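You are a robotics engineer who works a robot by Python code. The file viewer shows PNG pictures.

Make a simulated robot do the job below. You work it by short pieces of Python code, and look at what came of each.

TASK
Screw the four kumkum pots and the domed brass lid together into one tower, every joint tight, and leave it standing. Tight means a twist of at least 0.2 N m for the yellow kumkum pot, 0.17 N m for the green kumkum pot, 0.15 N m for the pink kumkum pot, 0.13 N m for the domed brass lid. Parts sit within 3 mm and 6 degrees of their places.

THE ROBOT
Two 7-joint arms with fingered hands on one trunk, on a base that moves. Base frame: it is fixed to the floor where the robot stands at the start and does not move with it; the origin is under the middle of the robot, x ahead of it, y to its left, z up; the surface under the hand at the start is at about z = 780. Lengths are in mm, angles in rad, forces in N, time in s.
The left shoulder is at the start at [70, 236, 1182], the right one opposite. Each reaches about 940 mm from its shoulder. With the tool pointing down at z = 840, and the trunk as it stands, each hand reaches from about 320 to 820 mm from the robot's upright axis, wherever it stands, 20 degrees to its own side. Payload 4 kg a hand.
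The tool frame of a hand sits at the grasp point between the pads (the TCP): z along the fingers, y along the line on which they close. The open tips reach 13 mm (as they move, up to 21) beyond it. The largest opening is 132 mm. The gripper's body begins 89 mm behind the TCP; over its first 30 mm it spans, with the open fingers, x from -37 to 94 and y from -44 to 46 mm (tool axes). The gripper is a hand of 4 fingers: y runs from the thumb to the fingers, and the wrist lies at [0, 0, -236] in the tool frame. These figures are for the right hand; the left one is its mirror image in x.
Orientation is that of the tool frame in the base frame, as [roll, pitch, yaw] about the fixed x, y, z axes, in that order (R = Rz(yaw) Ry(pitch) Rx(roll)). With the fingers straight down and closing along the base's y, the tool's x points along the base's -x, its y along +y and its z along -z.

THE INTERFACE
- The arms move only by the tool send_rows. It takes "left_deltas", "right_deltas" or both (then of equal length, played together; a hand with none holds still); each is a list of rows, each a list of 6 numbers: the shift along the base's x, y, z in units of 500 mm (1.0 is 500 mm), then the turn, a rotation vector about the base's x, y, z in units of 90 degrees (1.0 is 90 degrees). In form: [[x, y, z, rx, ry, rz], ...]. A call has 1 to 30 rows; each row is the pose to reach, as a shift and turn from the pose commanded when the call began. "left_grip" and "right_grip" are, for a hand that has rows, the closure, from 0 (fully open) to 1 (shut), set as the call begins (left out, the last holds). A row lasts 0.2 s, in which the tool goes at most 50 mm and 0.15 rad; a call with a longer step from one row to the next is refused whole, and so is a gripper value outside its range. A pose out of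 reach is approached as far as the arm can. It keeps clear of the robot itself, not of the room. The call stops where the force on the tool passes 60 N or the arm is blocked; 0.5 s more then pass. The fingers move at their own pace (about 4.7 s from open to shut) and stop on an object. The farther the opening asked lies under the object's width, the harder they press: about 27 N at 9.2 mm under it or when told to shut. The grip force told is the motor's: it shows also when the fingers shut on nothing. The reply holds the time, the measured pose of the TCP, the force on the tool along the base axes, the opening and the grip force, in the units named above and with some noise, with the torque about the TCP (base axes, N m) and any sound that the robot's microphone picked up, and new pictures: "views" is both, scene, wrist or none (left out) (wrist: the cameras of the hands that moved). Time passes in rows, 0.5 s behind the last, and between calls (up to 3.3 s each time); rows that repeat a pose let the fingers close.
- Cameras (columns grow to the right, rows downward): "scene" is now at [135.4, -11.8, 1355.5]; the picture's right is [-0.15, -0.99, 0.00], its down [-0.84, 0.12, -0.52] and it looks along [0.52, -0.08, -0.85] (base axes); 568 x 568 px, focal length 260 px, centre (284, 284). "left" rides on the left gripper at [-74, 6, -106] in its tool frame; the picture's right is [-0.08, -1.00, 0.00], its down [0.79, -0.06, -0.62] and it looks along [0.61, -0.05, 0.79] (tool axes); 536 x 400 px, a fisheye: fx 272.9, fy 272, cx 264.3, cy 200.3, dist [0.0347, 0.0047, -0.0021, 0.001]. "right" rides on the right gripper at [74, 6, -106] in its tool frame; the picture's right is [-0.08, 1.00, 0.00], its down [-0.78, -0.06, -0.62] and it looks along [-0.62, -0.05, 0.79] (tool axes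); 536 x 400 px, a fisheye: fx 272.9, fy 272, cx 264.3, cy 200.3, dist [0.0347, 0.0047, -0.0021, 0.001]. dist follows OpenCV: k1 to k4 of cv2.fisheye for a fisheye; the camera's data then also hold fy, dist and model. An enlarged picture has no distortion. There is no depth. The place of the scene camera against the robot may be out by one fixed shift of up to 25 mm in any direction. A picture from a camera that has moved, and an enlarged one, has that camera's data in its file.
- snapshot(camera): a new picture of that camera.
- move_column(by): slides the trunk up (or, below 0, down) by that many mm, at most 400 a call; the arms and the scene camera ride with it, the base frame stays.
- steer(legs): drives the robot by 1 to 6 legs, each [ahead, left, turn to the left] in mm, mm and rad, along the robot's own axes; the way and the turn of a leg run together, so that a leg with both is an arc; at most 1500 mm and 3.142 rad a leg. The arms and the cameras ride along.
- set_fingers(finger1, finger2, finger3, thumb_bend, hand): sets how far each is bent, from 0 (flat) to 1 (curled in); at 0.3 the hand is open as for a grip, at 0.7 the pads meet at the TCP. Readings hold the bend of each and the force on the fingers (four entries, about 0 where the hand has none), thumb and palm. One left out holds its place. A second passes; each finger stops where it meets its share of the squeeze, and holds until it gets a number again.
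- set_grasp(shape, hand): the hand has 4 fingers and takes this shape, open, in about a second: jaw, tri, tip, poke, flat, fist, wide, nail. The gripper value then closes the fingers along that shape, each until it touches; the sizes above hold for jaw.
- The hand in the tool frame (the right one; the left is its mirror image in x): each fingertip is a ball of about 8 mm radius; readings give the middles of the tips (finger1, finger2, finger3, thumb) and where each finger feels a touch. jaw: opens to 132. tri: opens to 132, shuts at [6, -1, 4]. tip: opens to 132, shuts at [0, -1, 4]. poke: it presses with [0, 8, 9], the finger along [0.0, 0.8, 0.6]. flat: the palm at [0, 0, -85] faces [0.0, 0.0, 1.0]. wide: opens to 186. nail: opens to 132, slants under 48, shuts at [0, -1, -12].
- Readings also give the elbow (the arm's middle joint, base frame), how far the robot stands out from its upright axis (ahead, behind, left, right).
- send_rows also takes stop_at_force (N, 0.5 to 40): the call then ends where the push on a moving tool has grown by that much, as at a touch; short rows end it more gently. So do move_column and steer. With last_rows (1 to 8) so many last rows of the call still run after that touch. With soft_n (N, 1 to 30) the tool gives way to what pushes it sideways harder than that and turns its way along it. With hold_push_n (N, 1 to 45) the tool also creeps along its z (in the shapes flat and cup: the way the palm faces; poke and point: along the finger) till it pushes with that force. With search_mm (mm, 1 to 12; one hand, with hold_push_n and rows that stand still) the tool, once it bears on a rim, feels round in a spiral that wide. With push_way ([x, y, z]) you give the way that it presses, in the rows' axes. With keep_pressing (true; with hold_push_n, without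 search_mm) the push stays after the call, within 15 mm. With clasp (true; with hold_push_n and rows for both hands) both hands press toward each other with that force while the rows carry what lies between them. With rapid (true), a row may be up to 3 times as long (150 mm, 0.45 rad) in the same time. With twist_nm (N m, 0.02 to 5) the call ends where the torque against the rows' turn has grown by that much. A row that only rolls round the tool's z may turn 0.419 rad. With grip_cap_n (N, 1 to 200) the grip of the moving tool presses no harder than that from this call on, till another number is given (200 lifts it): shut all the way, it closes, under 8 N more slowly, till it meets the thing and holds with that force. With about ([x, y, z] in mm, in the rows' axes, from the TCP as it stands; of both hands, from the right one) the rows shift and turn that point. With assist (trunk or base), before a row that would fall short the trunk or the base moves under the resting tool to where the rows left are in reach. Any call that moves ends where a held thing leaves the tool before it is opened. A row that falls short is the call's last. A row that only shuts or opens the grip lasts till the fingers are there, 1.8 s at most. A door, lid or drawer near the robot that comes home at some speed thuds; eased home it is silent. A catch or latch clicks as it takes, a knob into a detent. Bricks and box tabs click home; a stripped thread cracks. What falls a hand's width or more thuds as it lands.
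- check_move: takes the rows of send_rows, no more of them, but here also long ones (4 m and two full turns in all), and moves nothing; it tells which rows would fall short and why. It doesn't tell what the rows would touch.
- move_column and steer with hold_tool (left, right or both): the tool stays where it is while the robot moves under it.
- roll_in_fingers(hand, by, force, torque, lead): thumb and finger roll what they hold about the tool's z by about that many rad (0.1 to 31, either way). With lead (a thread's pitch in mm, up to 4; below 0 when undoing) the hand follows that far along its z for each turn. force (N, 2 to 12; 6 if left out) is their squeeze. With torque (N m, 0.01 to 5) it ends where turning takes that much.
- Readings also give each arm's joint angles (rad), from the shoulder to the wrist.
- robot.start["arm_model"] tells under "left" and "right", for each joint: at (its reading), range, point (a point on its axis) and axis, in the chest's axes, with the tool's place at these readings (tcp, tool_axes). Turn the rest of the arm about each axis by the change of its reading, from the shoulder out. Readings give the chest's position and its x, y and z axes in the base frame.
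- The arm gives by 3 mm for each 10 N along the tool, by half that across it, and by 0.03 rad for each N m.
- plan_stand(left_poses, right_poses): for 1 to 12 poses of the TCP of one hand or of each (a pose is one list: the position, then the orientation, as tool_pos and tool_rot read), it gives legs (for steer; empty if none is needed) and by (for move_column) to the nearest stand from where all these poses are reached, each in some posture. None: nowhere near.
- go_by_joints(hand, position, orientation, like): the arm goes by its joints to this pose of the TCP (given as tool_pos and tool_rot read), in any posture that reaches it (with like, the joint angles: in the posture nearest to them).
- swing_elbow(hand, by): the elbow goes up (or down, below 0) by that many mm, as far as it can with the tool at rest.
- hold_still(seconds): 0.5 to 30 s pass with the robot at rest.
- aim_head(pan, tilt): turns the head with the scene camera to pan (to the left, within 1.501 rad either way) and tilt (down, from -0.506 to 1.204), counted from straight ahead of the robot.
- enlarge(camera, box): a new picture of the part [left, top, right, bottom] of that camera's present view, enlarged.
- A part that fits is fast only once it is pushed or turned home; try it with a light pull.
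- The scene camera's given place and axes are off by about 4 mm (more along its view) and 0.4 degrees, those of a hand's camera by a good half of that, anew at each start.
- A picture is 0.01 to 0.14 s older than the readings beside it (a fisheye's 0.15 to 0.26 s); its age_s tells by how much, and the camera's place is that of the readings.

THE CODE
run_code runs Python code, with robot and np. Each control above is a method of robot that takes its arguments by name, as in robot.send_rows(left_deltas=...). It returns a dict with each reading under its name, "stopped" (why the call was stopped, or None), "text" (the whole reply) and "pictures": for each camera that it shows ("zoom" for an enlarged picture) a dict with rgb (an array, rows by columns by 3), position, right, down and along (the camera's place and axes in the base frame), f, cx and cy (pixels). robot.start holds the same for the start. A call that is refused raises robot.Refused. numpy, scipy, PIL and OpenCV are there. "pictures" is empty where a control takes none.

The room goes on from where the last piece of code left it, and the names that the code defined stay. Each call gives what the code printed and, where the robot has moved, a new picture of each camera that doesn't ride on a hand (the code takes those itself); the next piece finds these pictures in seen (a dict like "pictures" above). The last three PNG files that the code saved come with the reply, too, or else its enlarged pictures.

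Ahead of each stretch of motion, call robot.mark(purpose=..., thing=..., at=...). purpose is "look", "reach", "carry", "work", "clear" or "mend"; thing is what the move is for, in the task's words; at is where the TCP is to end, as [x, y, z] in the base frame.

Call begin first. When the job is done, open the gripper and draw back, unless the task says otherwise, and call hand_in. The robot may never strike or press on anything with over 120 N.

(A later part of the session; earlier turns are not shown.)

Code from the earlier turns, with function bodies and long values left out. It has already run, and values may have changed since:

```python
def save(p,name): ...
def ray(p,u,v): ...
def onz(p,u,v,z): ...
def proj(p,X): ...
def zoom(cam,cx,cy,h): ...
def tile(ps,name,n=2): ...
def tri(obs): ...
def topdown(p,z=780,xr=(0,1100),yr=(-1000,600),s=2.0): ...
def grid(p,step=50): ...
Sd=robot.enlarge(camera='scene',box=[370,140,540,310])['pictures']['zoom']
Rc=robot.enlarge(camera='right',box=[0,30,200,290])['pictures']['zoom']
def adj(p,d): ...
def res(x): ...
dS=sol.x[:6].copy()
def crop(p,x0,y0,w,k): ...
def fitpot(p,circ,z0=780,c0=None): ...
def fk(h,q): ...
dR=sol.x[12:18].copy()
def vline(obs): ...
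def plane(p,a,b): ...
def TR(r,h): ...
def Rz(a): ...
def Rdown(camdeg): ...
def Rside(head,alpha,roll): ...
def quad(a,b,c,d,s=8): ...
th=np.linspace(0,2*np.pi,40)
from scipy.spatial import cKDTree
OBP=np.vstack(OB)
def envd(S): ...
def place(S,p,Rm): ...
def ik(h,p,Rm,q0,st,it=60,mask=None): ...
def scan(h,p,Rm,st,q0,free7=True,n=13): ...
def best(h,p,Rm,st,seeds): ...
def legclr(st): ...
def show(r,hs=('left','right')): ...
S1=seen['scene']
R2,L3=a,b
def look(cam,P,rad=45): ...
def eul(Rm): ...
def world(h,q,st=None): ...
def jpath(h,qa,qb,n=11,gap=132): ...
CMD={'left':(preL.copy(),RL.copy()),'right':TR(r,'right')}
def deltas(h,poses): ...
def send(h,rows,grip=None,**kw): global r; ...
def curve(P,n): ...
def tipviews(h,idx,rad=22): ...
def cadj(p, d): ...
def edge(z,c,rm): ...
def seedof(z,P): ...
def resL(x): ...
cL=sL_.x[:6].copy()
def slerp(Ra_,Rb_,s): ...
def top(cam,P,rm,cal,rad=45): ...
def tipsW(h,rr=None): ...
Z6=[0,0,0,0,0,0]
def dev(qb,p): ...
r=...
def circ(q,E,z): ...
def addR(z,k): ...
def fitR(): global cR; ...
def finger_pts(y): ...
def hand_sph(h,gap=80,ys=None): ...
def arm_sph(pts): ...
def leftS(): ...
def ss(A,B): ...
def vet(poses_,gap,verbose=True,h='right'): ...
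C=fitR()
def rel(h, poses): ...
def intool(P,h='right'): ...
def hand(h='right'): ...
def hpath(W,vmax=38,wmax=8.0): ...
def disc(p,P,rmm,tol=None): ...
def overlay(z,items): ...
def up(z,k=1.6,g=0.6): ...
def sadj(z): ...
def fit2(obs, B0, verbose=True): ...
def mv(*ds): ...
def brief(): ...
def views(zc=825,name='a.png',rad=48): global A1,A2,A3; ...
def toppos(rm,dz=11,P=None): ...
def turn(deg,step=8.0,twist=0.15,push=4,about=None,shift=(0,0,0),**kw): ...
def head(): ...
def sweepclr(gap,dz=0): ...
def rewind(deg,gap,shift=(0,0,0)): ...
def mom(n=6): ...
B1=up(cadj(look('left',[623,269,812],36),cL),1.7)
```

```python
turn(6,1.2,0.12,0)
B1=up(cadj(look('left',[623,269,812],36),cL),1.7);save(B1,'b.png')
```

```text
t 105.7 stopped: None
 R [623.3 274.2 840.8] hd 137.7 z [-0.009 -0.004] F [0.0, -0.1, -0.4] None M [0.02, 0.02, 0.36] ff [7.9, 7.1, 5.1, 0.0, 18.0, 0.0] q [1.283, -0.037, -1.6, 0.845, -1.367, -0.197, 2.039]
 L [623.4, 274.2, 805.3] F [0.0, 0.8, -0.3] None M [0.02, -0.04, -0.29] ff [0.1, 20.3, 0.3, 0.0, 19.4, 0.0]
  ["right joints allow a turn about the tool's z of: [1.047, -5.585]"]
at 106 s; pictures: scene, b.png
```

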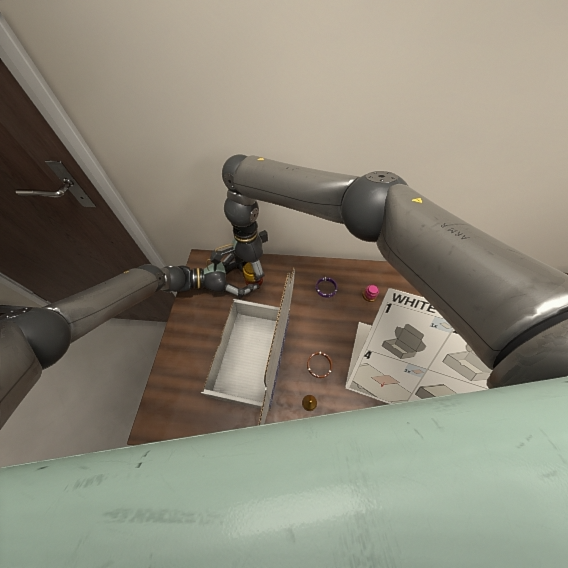

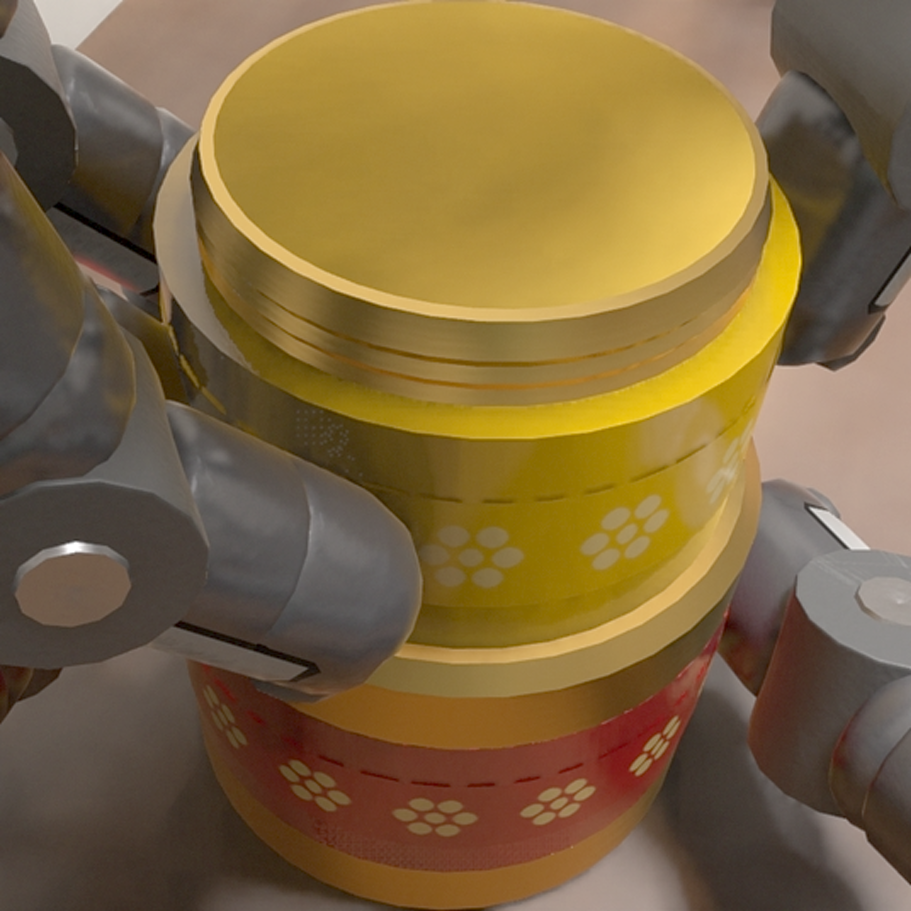

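```python
for a,b in[((1037-568,785-568),(726-536,381)),((964-568,971-568),(787-536,256))]: print(tri([(adj(Sd,dS),*a),(adj(Rc,dR),*b)]))
for zz in(860,880,900):print(onz(adj(Sd,dS),945-568,815-568,zz),onz(adj(Sd,dS),1037-568,785-568,zz),onz(S1,476,237,zz),onz(S1,451,248,zz))
print(onz(cadj(R2,cR),57,101,780))
OBP=np.vstack([OBP,quad((500,-605,880),(630,-610,880),(640,-760,880),(520,-760,880)),quad((500,-605,780),(630,-610,780),(630,-610,880),(500,-605,880)),np.c_[799+36*np.cos(th),-356+36*np.sin(th),np.full(40,796)]]);KD=cKDTree(OBP+[4,2,0])
GRN=C['grn'].copy();CMD['right']=TR(r,'right');p0=CMD['right'][0];h0=head()
path=hpath([[*p0,h0],[624,272,885,h0],[645,230,925,h0+2],[678,130,940,h0+8],[690,0,940,h0+30],[700,-250,925,215],[695,-470,895,258],[*GRN,852,268]],vmax=46)
print(len(path));vet(path,64)
```

```text
(array([ 547. , -639.2,  912. ]), array([4., 4.]))
(array([ 469.4, -625.7,  785.4]), array([0.5, 0.5]))
[ 569.5769 -613.6252  860.    ] [ 591.1436 -706.5792  860.    ] [ 604.9234 -702.6608  860.    ] [ 574.0419 -601.7782  860.    ]
[ 551.7121 -589.1367  880.    ] [ 572.394  -678.2775  880.    ] [ 590.0654 -680.7534  880.    ] [ 560.163  -583.0693  880.    ]
[ 533.8472 -564.6482  900.    ] [ 553.6444 -649.9757  900.    ] [ 575.2073 -658.846   900.    ] [ 546.284  -564.3605  900.    ]
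[ 580.0972 -613.103   780.    ]
24
[623. 274. 854.] hd 138 env 56 arm 67 left 6 [ 1.3  -0.03 -1.59  0.86 -1.38 -0.2   2.05] 
[624. 272. 881.] hd 138 env 56 arm 67 left 22 [ 1.33 -0.01 -1.56  0.93 -1.44 -0.19  2.09] 
[634. 253. 912.] hd 139 env 50 arm 65 left 56 [ 1.4   0.07 -1.59  1.06 -1.47 -0.13  2.14] 
[651. 216. 929.] hd 140 env 42 arm 60 left 94 [ 1.45  0.19 -1.62  1.2  -1.47 -0.08  2.13] 
[666. 175. 937.] hd 143 env 36 arm 55 left 127 [ 1.47  0.31 -1.62  1.31 -1.47 -0.07  2.09] 
[678. 133. 940.] hd 145 env 35 arm 53 left 155 [ 1.48  0.43 -1.63  1.41 -1.46 -0.07  2.02] 
[683.  89. 940.] hd 151 env 41 arm 57 left 182 [ 1.48  0.56 -1.63  1.52 -1.46 -0.07  1.91] 
[687.  47. 940.] hd 159 env 50 arm 62 left 208 [ 1.49  0.67 -1.65  1.61 -1.45 -0.07  1.75] 
[690.   8. 940.] hd 166 env 60 arm 68 left 238 [ 1.49  0.77 -1.66  1.68 -1.44 -0.07  1.58] 
[692. -35. 940.] hd 174 env 67 arm 75 left 273 [ 1.5   0.89 -1.68  1.73 -1.42 -0.07  1.39] 
[694. -76. 938.] hd 182 env 62 arm 81 left 310 [ 1.51  0.99 -1.69  1.77 -1.41 -0.07  1.18] 
[ 696. -117.  936.] hd 189 env 66 arm 88 left 347 [ 1.51  1.09 -1.71  1.79 -1.39 -0.07  0.97] 
[ 698. -157.  933.] hd 197 env 70 arm 96 left 383 [ 1.52  1.18 -1.73  1.8  -1.37 -0.07  0.75] 
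[ 699. -197.  930.] hd 205 env 76 arm 103 left 415 [ 1.52  1.27 -1.75  1.79 -1.36 -0.06  0.52] 
[ 700. -237.  926.] hd 212 env 83 arm 112 left 450 [ 1.52  1.35 -1.76  1.76 -1.34 -0.06  0.28] 
[ 700. -276.  923.] hd 220 env 90 arm 121 left 486 [ 1.52  1.42 -1.78  1.73 -1.32 -0.05  0.04] 
[ 699. -314.  919.] hd 228 env 99 arm 130 left 522 [ 1.52  1.48 -1.79  1.68 -1.31 -0.03 -0.19] 
[ 699. -351.  916.] hd 236 env 109 arm 140 left 559 [ 1.52  1.53 -1.8   1.63 -1.29 -0.02 -0.43] 
[ 698. -389.  911.] hd 243 env 102 arm 149 left 598 [ 1.51  1.56 -1.81  1.56 -1.27  0.   -0.67] 
[ 696. -430.  904.] hd 251 env 105 arm 155 left 640 [ 1.5   1.59 -1.83  1.46 -1.24  0.04 -0.92] 
[ 695. -472.  894.] hd 258 env 113 arm 151 left 685 [ 1.47  1.6  -1.85  1.34 -1.2   0.09 -1.17] 
[ 693. -507.  876.] hd 264 env 74 arm 144 left 720 [ 1.43  1.58 -1.9   1.23 -1.13  0.16 -1.34] 
[ 691. -529.  860.] hd 267 env 49 arm 141 left 741 [ 1.39  1.55 -1.94  1.14 -1.06  0.22 -1.43] 
[ 690. -539.  852.] hd 268 env 37 arm 142 left 750 [ 1.36  1.54 -1.96  1.09 -1.02  0.26 -1.47] 
every row is in reach
at 106 s; pictures: scene
```

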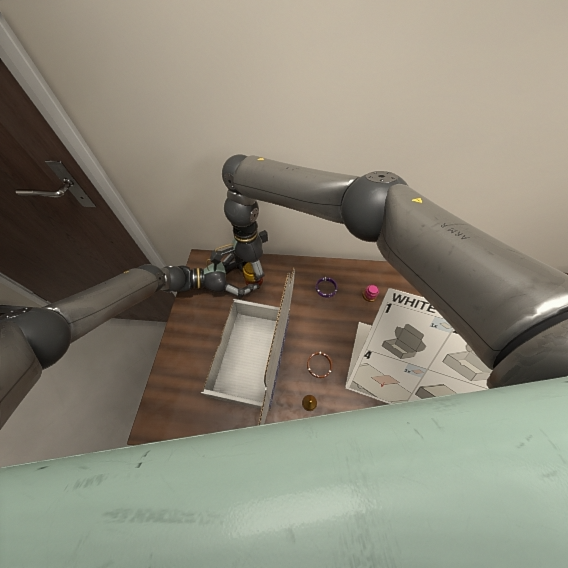

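```python
robot.mark(purpose='clear',thing='yellow kumkum pot',at=[624,272,885])
send('right',[Z6],grip=1-58/132);print(r['right_finger forces'],r['right_finger_gap']);assert max(r['right_finger forces'])<0.6
robot.mark(purpose='reach',thing='green kumkum pot',at=[*GRN.round(),809])
send('right',rel('right',path),grip=1-66/132);brief()
z=top('right',[*GRN,821],16.6,cR);print(intool(z['c']))
Y,zl,zs=toppos(20.6,P=[624,273,854.5]);TOP=Y.copy()
tile([robot.snapshot(camera='right')['pictures']['right'],overlay(z,[]),overlay(zl,[]),overlay(zs,[])],'a.png',2)
```

```text
[0.0, 0.0, 0.0, 0.0, 0.0, 0.0] 59.2
t 113.0 stopped: None
 R [ 687.5 -537.2  853.4] hd 268.3 z [-0.008 -0.002] F [-0.1, -0.2, 0.0] None M [0.0, 0.01, 0.0] ff [0.0, 0.0, 0.0, 0.1, 0.1, 0.0] q [1.632, 1.545, -2.234, 1.119, -1.023, 0.25, -1.461]
 L [624.8, 272.1, 805.0] F [0.4, -0.5, -1.0] None M [0.04, -0.09, -0.01] ff [0.0, 18.6, 0.3, 0.0, 19.0, 0.0]
  ["right joints allow a turn about the tool's z of: [4.363, -1.571]"]
right top [ 686.1 -538.8  821. ] r 16.78 err 0.02 scaled [ 686.1 -539.6  822.5]
[ 1.6  1.1 32.4]
left top [625.8 269.8 854.5] r 20.97 err 0.05 scaled [625.1 271.2 855.5]
scene top [633.7 280.4 854.5] r 20.50 err 0.04 scaled [635.5 281.4 851.5]
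top at [625.2 270.4 854.7] [0.3 0.3]
at 113 s; pictures: scene, a.png
```

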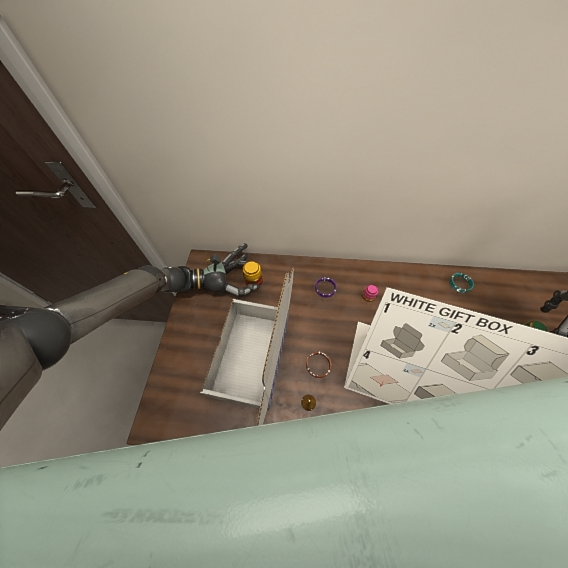

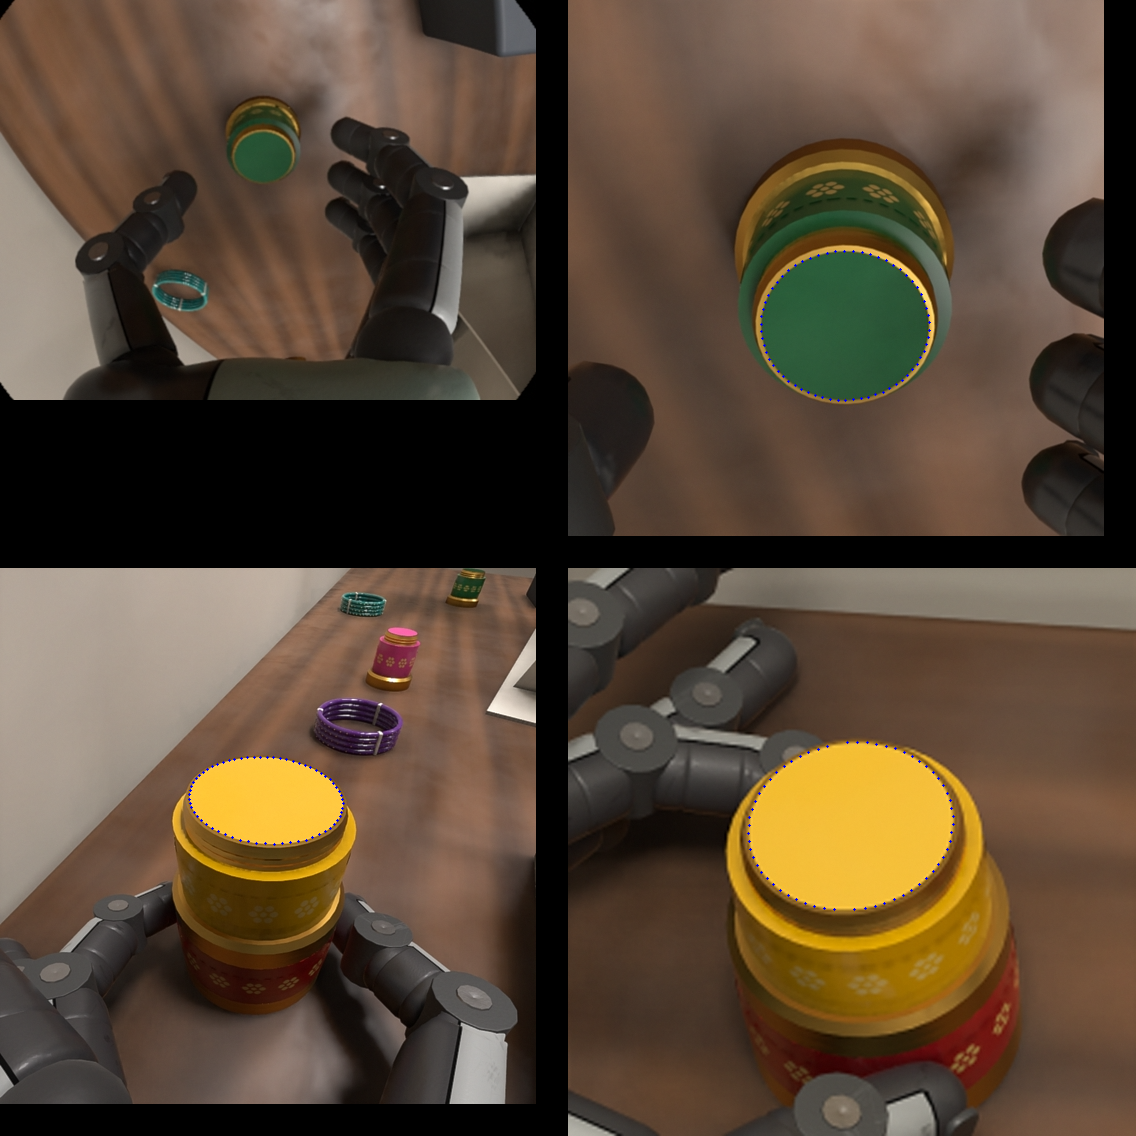

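```python
def pick(c,hd,rm,zt=809.5,cap=20):
    Rg=Rdown(hd);tgt=np.r_[c,zt]-Rg[:,0]*0.5;p0=TR(r,'right')[0]
    send('right',rel('right',[(p,Rg) for p in curve([p0,[*tgt[:2],zt+22],tgt],4)]));brief()
    z=top('right',[*c,821.5],rm,cR);o=intool(z['c']);print(tgt,o)
    if abs(o[0])<2 and abs(o[1])<3:
        send('right',[Z6],grip=1.0,grip_cap_n=cap);hand();z=top('right',[*c,821.5],rm,cR);print(intool(z['c']))
    return z
GRN=np.array([686.1,-539.1]);z=pick(GRN,270,16.7);tile([z,look('left',[*GRN,810],70)],'a.png',2)
```

```text
t 114.2 stopped: None
 R [ 686.9 -538.8  807.9] hd 269.9 z [-0.002  0.   ] F [0.9, 0.6, 0.6] None M [-0.01, 0.04, 0.01] ff [0.0, 0.1, 0.1, 0.1, 0.0, 0.0] q [1.408, 1.471, -2.211, 1.07, -0.827, 0.339, -1.395]
 L [624.8, 272.1, 805.0] F [1.4, -0.5, 0.5] None M [0.0, -0.05, -0.03] ff [0.0, 18.6, 0.4, 0.1, 19.1, 0.1]
  ["right joints allow a turn about the tool's z of: [4.363, -1.571]"]
right top [ 687.  -543.2  821.5] r 16.25 err 0.03 scaled [ 687.2 -541.1  819. ]
[ 686.1 -538.6  809.5] [  4.4  -0.1 -13.6]
at 114 s; pictures: scene, a.png
```

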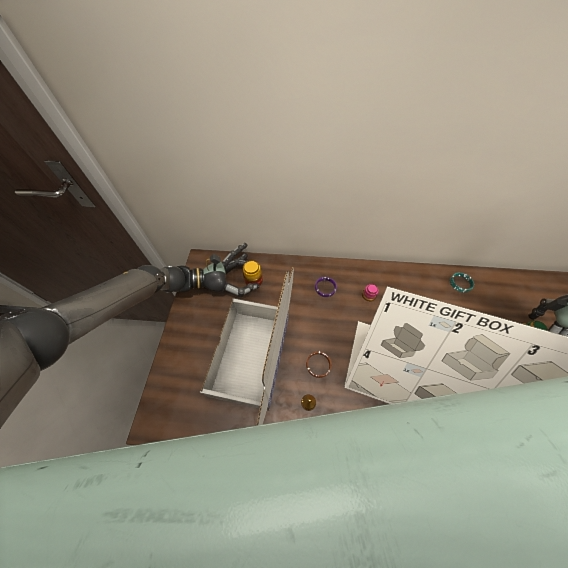

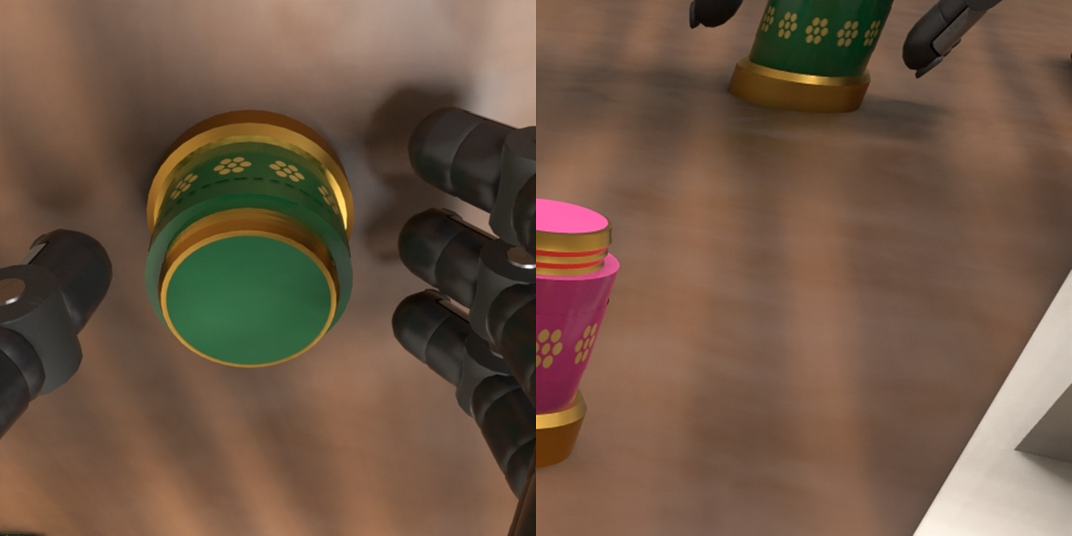

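```python
send('right',mv((0,-1,0),(0,-1,0)),grip=1.0,grip_cap_n=20)
if min(r['right_finger forces'][:3])<2: send('right',[Z6],grip=1.0)
hand();z=top('right',[*GRN,820],16.7,cR);print(intool(z['c']));tile([z],'a.png',1)
CMD['right']=TR(r,'right');p0=CMD['right'][0];zg=p0[2]
TW=np.array([624.4,273.5])
path=hpath([[*p0,270],[p0[0]+1,p0[1]+12,850,273],[700,-400,900,300],[690,-180,925,350],[668,20,935,395],[678,140,935,418],[650,230,925,430],[*TW,892,432]],vmax=46,wmax=8.3)
print(len(path));vet(path,44)
```

```text
t 116.9 stopped: None
right_tool_pos: [687.8, -541.7, 808.5]
right_tool_rot: [3.141, 0.003, -1.573]
right_wrist_force: [-0.6, -0.8, 0.4]
right_moment: [-0.02, -0.02, 0.0]
right_finger_gap: 30.6
right_gripper_force: 13.6
right_shape: jaw
right_bend: [0.68, 0.59, 0.65, 0.57]
right_finger forces: [4.1, 4.4, 5.1, 0.0, 13.2, 0.1]
right_fingertips: [[22.6, 11.6, 5.2], [0.4, 26.0, 5.1], [-22.8, 14.9, 5.1], [-0.2, -30.6, 3.4]]
right_touch: [[18.3, 9.9, 4.8], [0.3, 19.6, 5.2], [-19.8, 12.6, 5.1], [-0.1, -23.5, 3.4]]
right_joint angles: [1.408, 1.47, -2.211, 1.066, -0.827, 0.34, -1.396]
right_elbow: [459.8, -457.7, 1287.1]
right joints allow a turn about the tool's z of: [4.363, -1.571]
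right top [ 687.3 -540.   820. ] r 16.71 err 0.07 scaled [ 687.3 -540.1  820.1]
[ -1.7   0.5 -11.5]
25
[ 688. -539.  822.] hd 271 env 33 arm 124 left 741 [ 1.44  1.48 -2.2   1.07 -0.88  0.33 -1.44] 
[ 689. -531.  847.] hd 273 env 40 arm 137 left 738 [ 1.53  1.54 -2.16  1.13 -1.    0.25 -1.51] 
[ 692. -501.  872.] hd 279 env 69 arm 141 left 714 [ 1.62  1.58 -2.1   1.25 -1.12  0.15 -1.6 ] 
[ 696. -461.  887.] hd 287 env 107 arm 148 left 681 [ 1.66  1.59 -2.06  1.36 -1.18  0.08 -1.64] 
[ 699. -422.  896.] hd 295 env 103 arm 154 left 647 [ 1.68  1.57 -2.04  1.46 -1.22  0.04 -1.68] 
[ 700. -384.  903.] hd 303 env 103 arm 146 left 615 [ 1.69  1.55 -2.02  1.55 -1.24  0.01 -1.71] 
[ 699. -348.  908.] hd 311 env 110 arm 139 left 579 [ 1.7   1.51 -2.02  1.63 -1.26 -0.01 -1.74] 
[ 698. -313.  913.] hd 319 env 113 arm 132 left 542 [ 1.7   1.47 -2.01  1.69 -1.27 -0.02 -1.78] 
[ 696. -278.  917.] hd 328 env 98 arm 126 left 505 [ 1.7   1.42 -2.01  1.74 -1.27 -0.03 -1.82] 
[ 694. -243.  920.] hd 336 env 85 arm 120 left 468 [ 1.71  1.35 -2.01  1.79 -1.27 -0.03 -1.86] 
[ 692. -208.  923.] hd 344 env 74 arm 114 left 433 [ 1.7   1.28 -2.    1.82 -1.27 -0.04 -1.9 ] 
[ 689. -173.  926.] hd 352 env 64 arm 109 left 398 [ 1.7   1.21 -2.    1.84 -1.27 -0.03 -1.94] 
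[ 686. -138.  928.] hd 360 env 57 arm 106 left 365 [ 1.7   1.13 -1.99  1.85 -1.27 -0.03 -1.99] 
[ 681. -103.  930.] hd 8 env 53 arm 103 left 332 [ 1.7   1.05 -1.99  1.86 -1.26 -0.02 -2.04] 
[675. -68. 932.] hd 16 env 50 arm 102 left 302 [ 1.7   0.96 -1.98  1.86 -1.26 -0.01 -2.1 ] 
[671. -32. 934.] hd 24 env 46 arm 99 left 272 [ 1.69  0.86 -1.97  1.84 -1.25 -0.   -2.17] 
[668.   5. 935.] hd 32 env 42 arm 94 left 242 [ 1.69  0.76 -1.97  1.79 -1.25  0.02 -2.25] 
[669.  44. 935.] hd 40 env 36 arm 85 left 214 [ 1.68  0.65 -1.96  1.72 -1.24  0.04 -2.34] 
[674.  84. 935.] hd 48 env 28 arm 72 left 186 [ 1.68  0.54 -1.97  1.62 -1.23  0.08 -2.47] 
[678. 127. 935.] hd 56 env 21 arm 59 left 159 [ 1.68  0.41 -1.97  1.49 -1.22  0.13 -2.6 ] 
[673. 171. 934.] hd 63 env 23 arm 54 left 135 [ 1.67  0.28 -1.98  1.37 -1.21  0.17 -2.7 ] 
[658. 213. 928.] hd 68 env 35 arm 60 left 104 [ 1.65  0.16 -1.99  1.28 -1.2   0.2  -2.77] 
[642. 247. 917.] hd 71 env 45 arm 69 left 66 [ 1.63  0.05 -2.    1.18 -1.19  0.21 -2.79] 
[630. 265. 901.] hd 72 env 52 arm 76 left 44 [ 1.59 -0.01 -2.02  1.11 -1.17  0.22 -2.8 ] 
[624. 274. 892.] hd 72 env 56 arm 80 left 34 [ 1.57 -0.04 -2.03  1.08 -1.17  0.22 -2.8 ] 
every row is in reach
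at 117 s; pictures: scene, a.png
```

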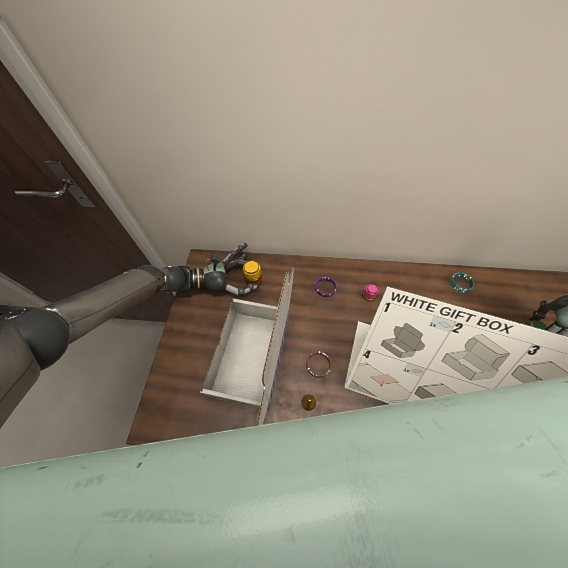

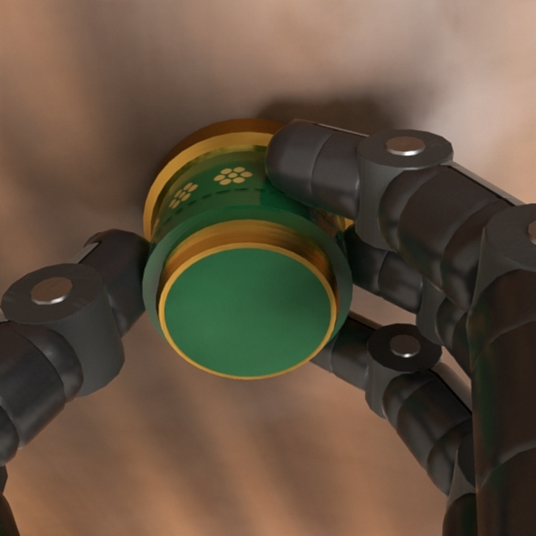

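```python
path=hpath([[*p0,270],[p0[0]+1,p0[1]+12,850,273],[700,-400,900,300],[690,-180,925,350],[668,20,935,395],[678,140,935,418],[650,230,925,430],[625.5,274,891,432]],vmax=46,wmax=8.3)
robot.mark(purpose='carry',thing='green kumkum pot',at=[625,274,881])
send('right',rel('right',path));brief();print(r['right_touch'],r['right_gripper_force'])
def axis_tool():
    T=np.array([t for t in r['right_touch'] if t is not None and not isinstance(t,str)])[:,:2];s=np.linalg.lstsq(np.c_[2*T,np.ones(len(T))],(T**2).sum(1),rcond=None)[0];return s[:2],np.sqrt(s[2]+s[:2]@s[:2])
print(axis_tool())
A1=up(cadj(look('left',[624,271,858],40),cL));A2=up(sadj(look('scene',[632,279,862],42)));A3=up(cadj(look('right',[624,273,862],42),cR))
save(A1,'a.png');save(A2,'b.png');save(A3,'c.png')
```

```text
t 123.2 stopped: None
 R [625.8 275.  891. ] hd 71.7 z [-0.005  0.009] F [-0.8, -0.3, 0.6] None M [0.01, 0.02, -0.01] ff [4.2, 5.0, 6.3, 0.1, 14.2, 0.0] q [1.609, -0.037, -2.075, 1.122, -1.11, 0.246, -2.747]
 L [624.6, 274.7, 804.6] F [-0.3, 1.3, -0.1] None M [0.05, -0.07, -0.01] ff [0.0, 18.4, 0.5, 0.0, 19.1, 0.0]
  ["right joints allow a turn about the tool's z of: [5.934, -0.524]"]
[[18.2, 7.9, 4.5], [0.5, 20.0, 4.6], [-18.9, 12.2, 4.5], [-0.4, -22.7, 3.0]] 14.5
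(array([-1.6625, -1.2017]), np.float64(21.633623138091483))
at 123 s; pictures: scene, a.png, b.png, c.png
```

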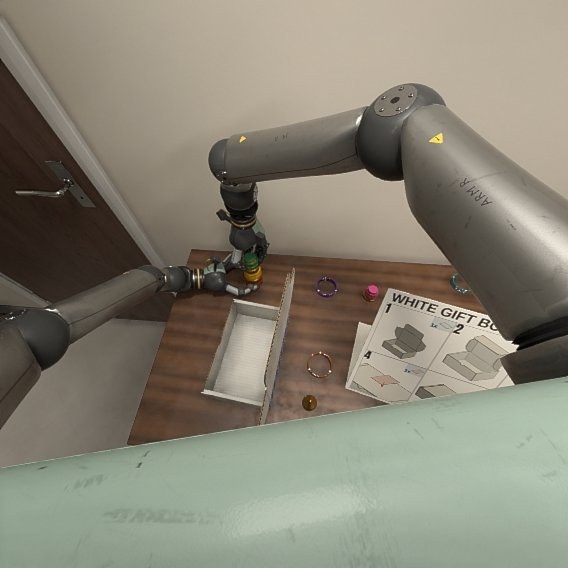

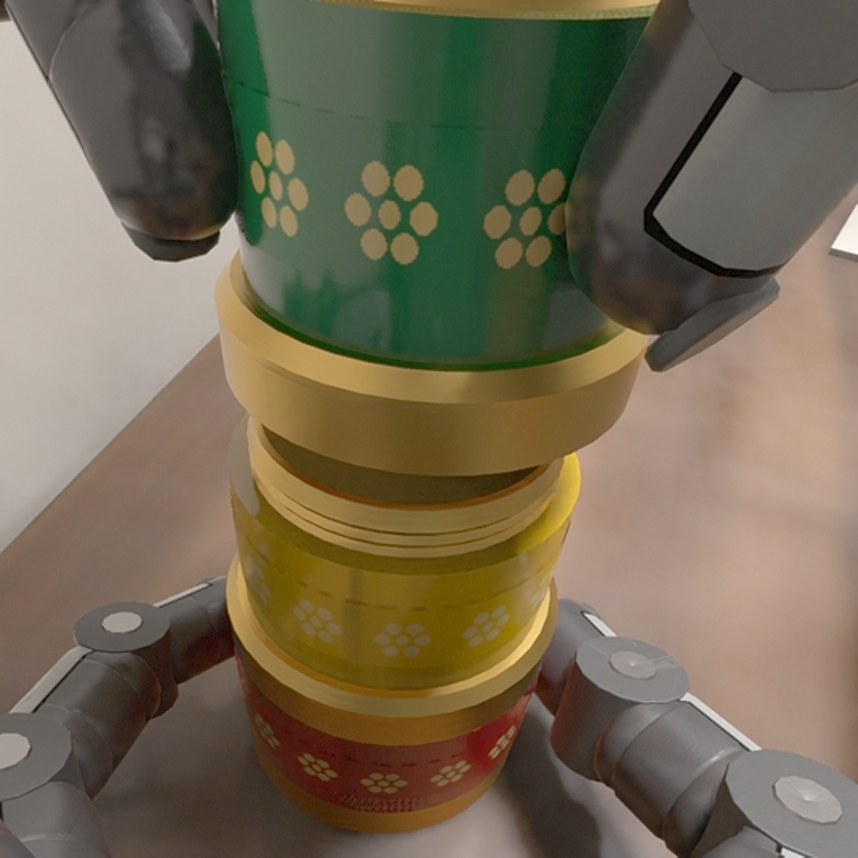

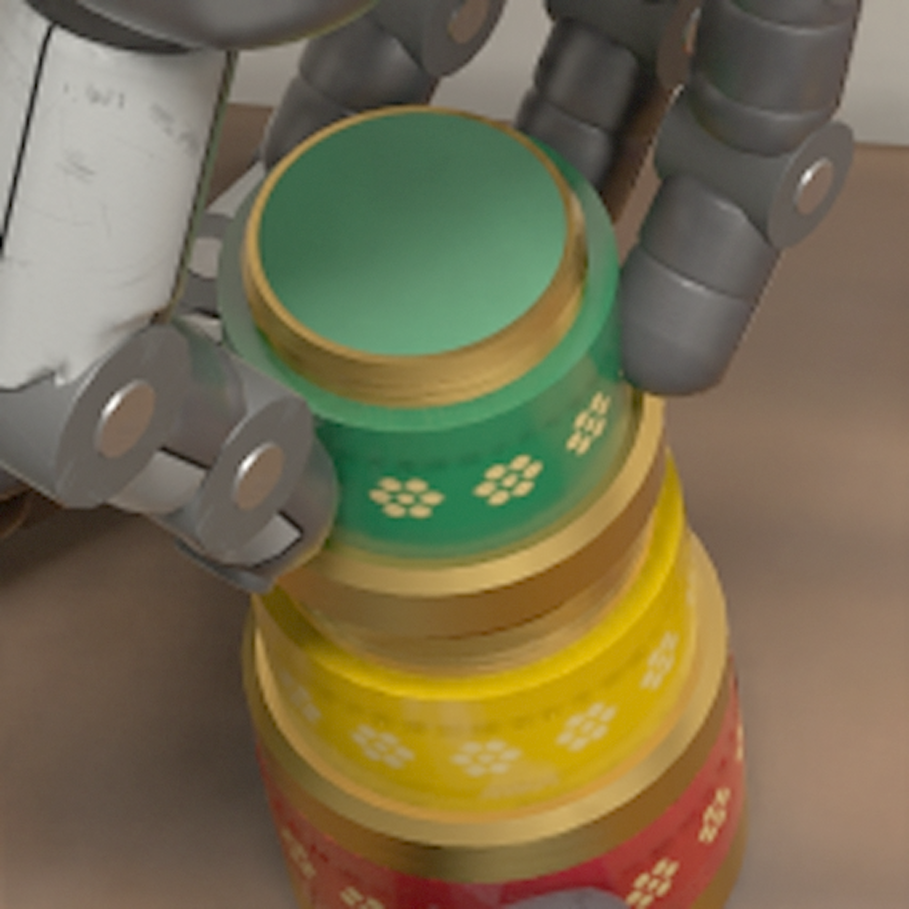

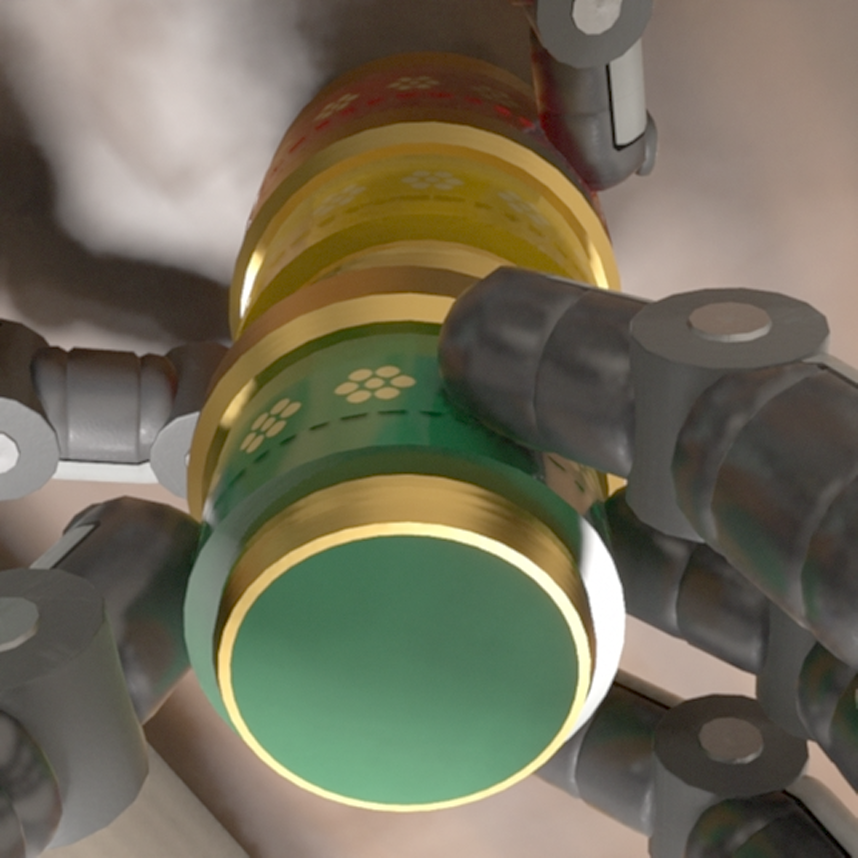

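```python
obs=[(0,A1,0,29,8.2,[(226,590),(245,645),(300,695),(390,716),(470,701),(530,660),(557,600)]),
(0,A1,0,25.4,33.5,[(229,470),(255,517),(320,560),(400,574),(480,567),(545,537),(580,480)]),
(0,A1,0,20.3,40,[(265,432),(300,470),(360,497),(420,505),(480,498),(530,480)]),
(0,A1,0,29,-33.6,[(262,765),(300,808),(380,834),(450,818),(495,778)]),
(0,A1,1,25.4,0,[(226,375),(255,418),(330,457),(430,476),(520,469),(590,443),(625,405)]),
(0,A1,1,25.4,8.2,[(215,295),(240,340),(320,380),(420,401),(500,403),(580,389),(635,358)]),
(1,A2,0,29,8.2,[(248,700),(290,775),(370,830),(470,847),(580,820),(670,755),(722,665),(722,590)]),
(1,A2,0,25.4,33.5,[(262,605),(310,660),(380,691),(450,699),(550,676),(635,615),(680,540),(680,480)]),
(1,A2,1,25.4,8.2,[(320,572),(380,594),(440,597),(520,581),(600,532),(650,465),(664,410)]),
(1,A2,1,21.9,33.5,[(219,280),(240,352),(330,420),(410,432),(500,414),(575,365),(615,290),(612,225),(575,170)]),
(1,A2,1,16.7,40,[(258,240),(285,310),(345,348),(405,356),(480,338),(540,293),(568,225),(545,158),(490,121),(420,110),(340,130),(280,180)]),
(2,A3,0,29,8.2,[(229,310),(250,225),(310,157),(380,127),(430,122),(500,135),(570,183),(612,255)]),
(2,A3,0,29,-33.6,[(290,125),(350,72),(425,52),(490,64),(530,88)]),
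(2,A3,1,25.4,8.2,[(187,490),(205,415),(260,345),(330,305),(400,293),(450,297),(625,484)]),
(2,A3,1,25.4,0,[(240,338),(310,285),(400,265),(470,276)]),
(2,A3,1,21.9,33.5,[(184,620),(210,540),(280,475),(400,445),(520,470),(595,535),(625,620)]),
(2,A3,1,16.7,40,[(230,668),(255,600),(320,551),(405,534),(490,552),(553,600),(578,668),(555,736),(490,787),(405,804),(320,787),(255,738)])]
X=fit2(obs,[[624,272,814],[624,272,862]])
neck=X[0,:3]+40*np.r_[X[0,3:],1];print('neck',neck,'bottom',X[1,:3],'shift',neck-X[1,:3])
```

```text
[[624.4101 274.0922 816.1888  -0.0026  -0.0011]
 [622.5631 273.8953 864.1834   0.018   -0.0169]] [[  7.9808   6.2588 -11.5405]
 [ -1.5506  -0.8404   0.6041]] rms 0.28807616419980503
neck [624.3043 274.0472 856.1888] bottom [622.5631 273.8953 864.1834] shift [ 1.7412  0.1519 -7.9947]
at 123 s; pictures: none, as the robot has not moved
```

```python
def seton(sh,gap,extra=9):
    pH,Rm=TR(r,'right');Rg=Rdown(head());sh=np.array(sh)
    P=[(pH+[*(sh*0.6),-gap*0.3],slerp(Rm,Rg,.6)),(pH+[*sh,-gap*0.6],Rg)]+[(pH+[*sh,-gap*0.85-k],Rg) for k in range(extra)]
    send('right',rel('right',P),stop_at_force=4);brief();print(TR(r,'right')[0]-pH)
seton((1.6,0.3),8);views(860)
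B1=up(cadj(look('left',[623,269,846],30),cL),1.7);save(B1,'b.png')
```

```text
t 125.6 stopped: stopped in row 10 (right hand): the force on the tool changed by as much as was asked; the commanded pose now lies on the row's line, as far along as the tool got
 R [625.6 275.9 881.5] hd 72.1 z [-0.002 -0.001] F [-0.4, -1.1, 0.8] None M [-0.03, 0.01, 0.01] ff [5.3, 6.2, 7.3, 0.0, 17.9, 0.1] q [1.592, -0.059, -2.096, 1.082, -1.105, 0.255, -2.766]
 L [624.7, 274.6, 804.7] F [0.0, 1.2, -0.5] None M [0.07, -0.08, 0.0] ff [0.0, 18.8, 0.5, 0.0, 18.7, 0.1]
  ["right joints allow a turn about the tool's z of: [5.934, -0.524]", "stopped in row 10 (right hand): the force on the tool changed by as much as was asked; the commanded pose now lies on the row's line, as far along as the tool got"]
[-0.2  0.9 -9.5]
at 126 s; pictures: scene, a.png, b.png
```

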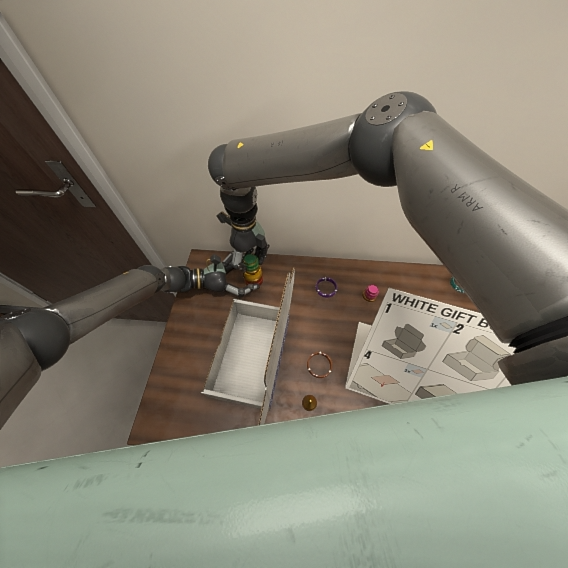

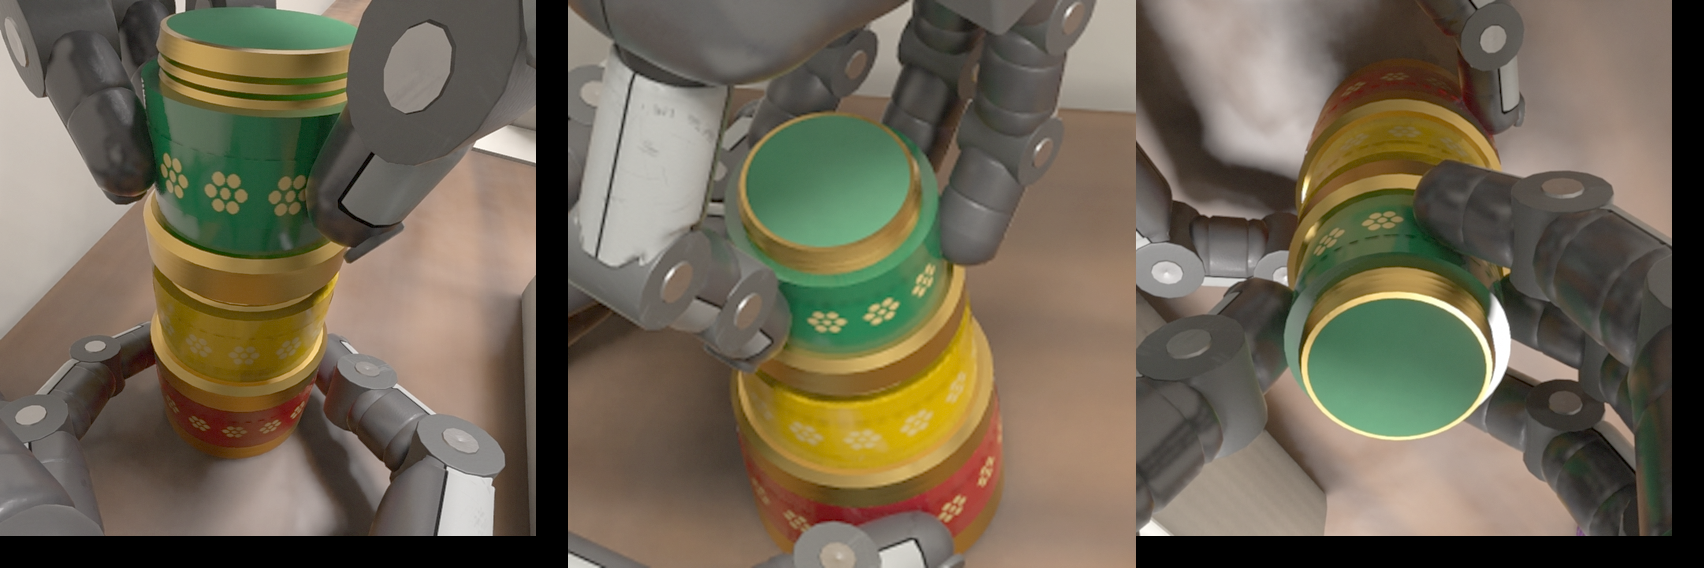

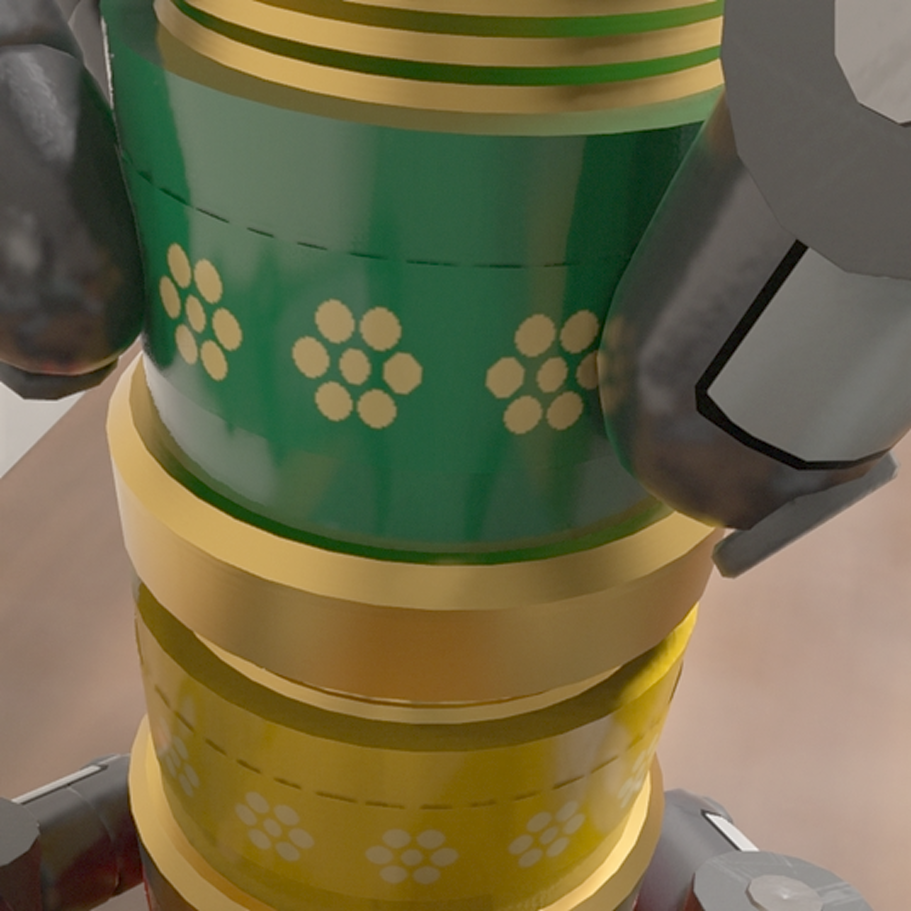

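```python
def ab(a=None):
    a=axis_tool()[0] if a is None else a
    return TR(r,'right')[1]@np.r_[a,0]
def room():
    import re
    return np.degrees(float(re.search(r"right joints allow a turn about the tool's z of: \[([-\d.]+)",r['text']).group(1)))
def stroke(deg,step,a=None,twist=0.14,push=4):
    try: turn(deg,step,twist,push,about=ab(a))
    except robot.Refused as ex:
        print('refused',ex);turn(deg/2,8.4,twist,push,about=ab(a))
        if not r['stopped']: turn(deg/2,8.4,twist,push,about=ab(a))
robot.mark(purpose='work',thing='green kumkum pot',at=[625,275,877])
stroke(340,14,np.array([-1.4,-1.2]));views(860)
B1=up(cadj(look('left',[623,269,846],30),cL),1.7);save(B1,'b.png')
```

```text
t 131.0 stopped: None
 R [625.6 276.  877.7] hd 91.7 z [ 0.004 -0.006] F [-1.9, 0.0, 2.7] None M [-0.02, 0.03, 0.03] ff [6.1, 6.5, 7.7, 0.0, 19.7, 0.1] q [1.285, -0.021, -1.443, 0.885, -1.489, -0.312, 2.852]
 L [624.8, 274.2, 804.6] F [2.3, 0.4, 0.3] None M [0.02, -0.05, -0.04] ff [0.1, 19.3, 0.4, 0.0, 18.6, 0.1]
  ["right joints allow a turn about the tool's z of: [0.175, -6.283]"]
at 131 s; pictures: scene, a.png, b.png
```

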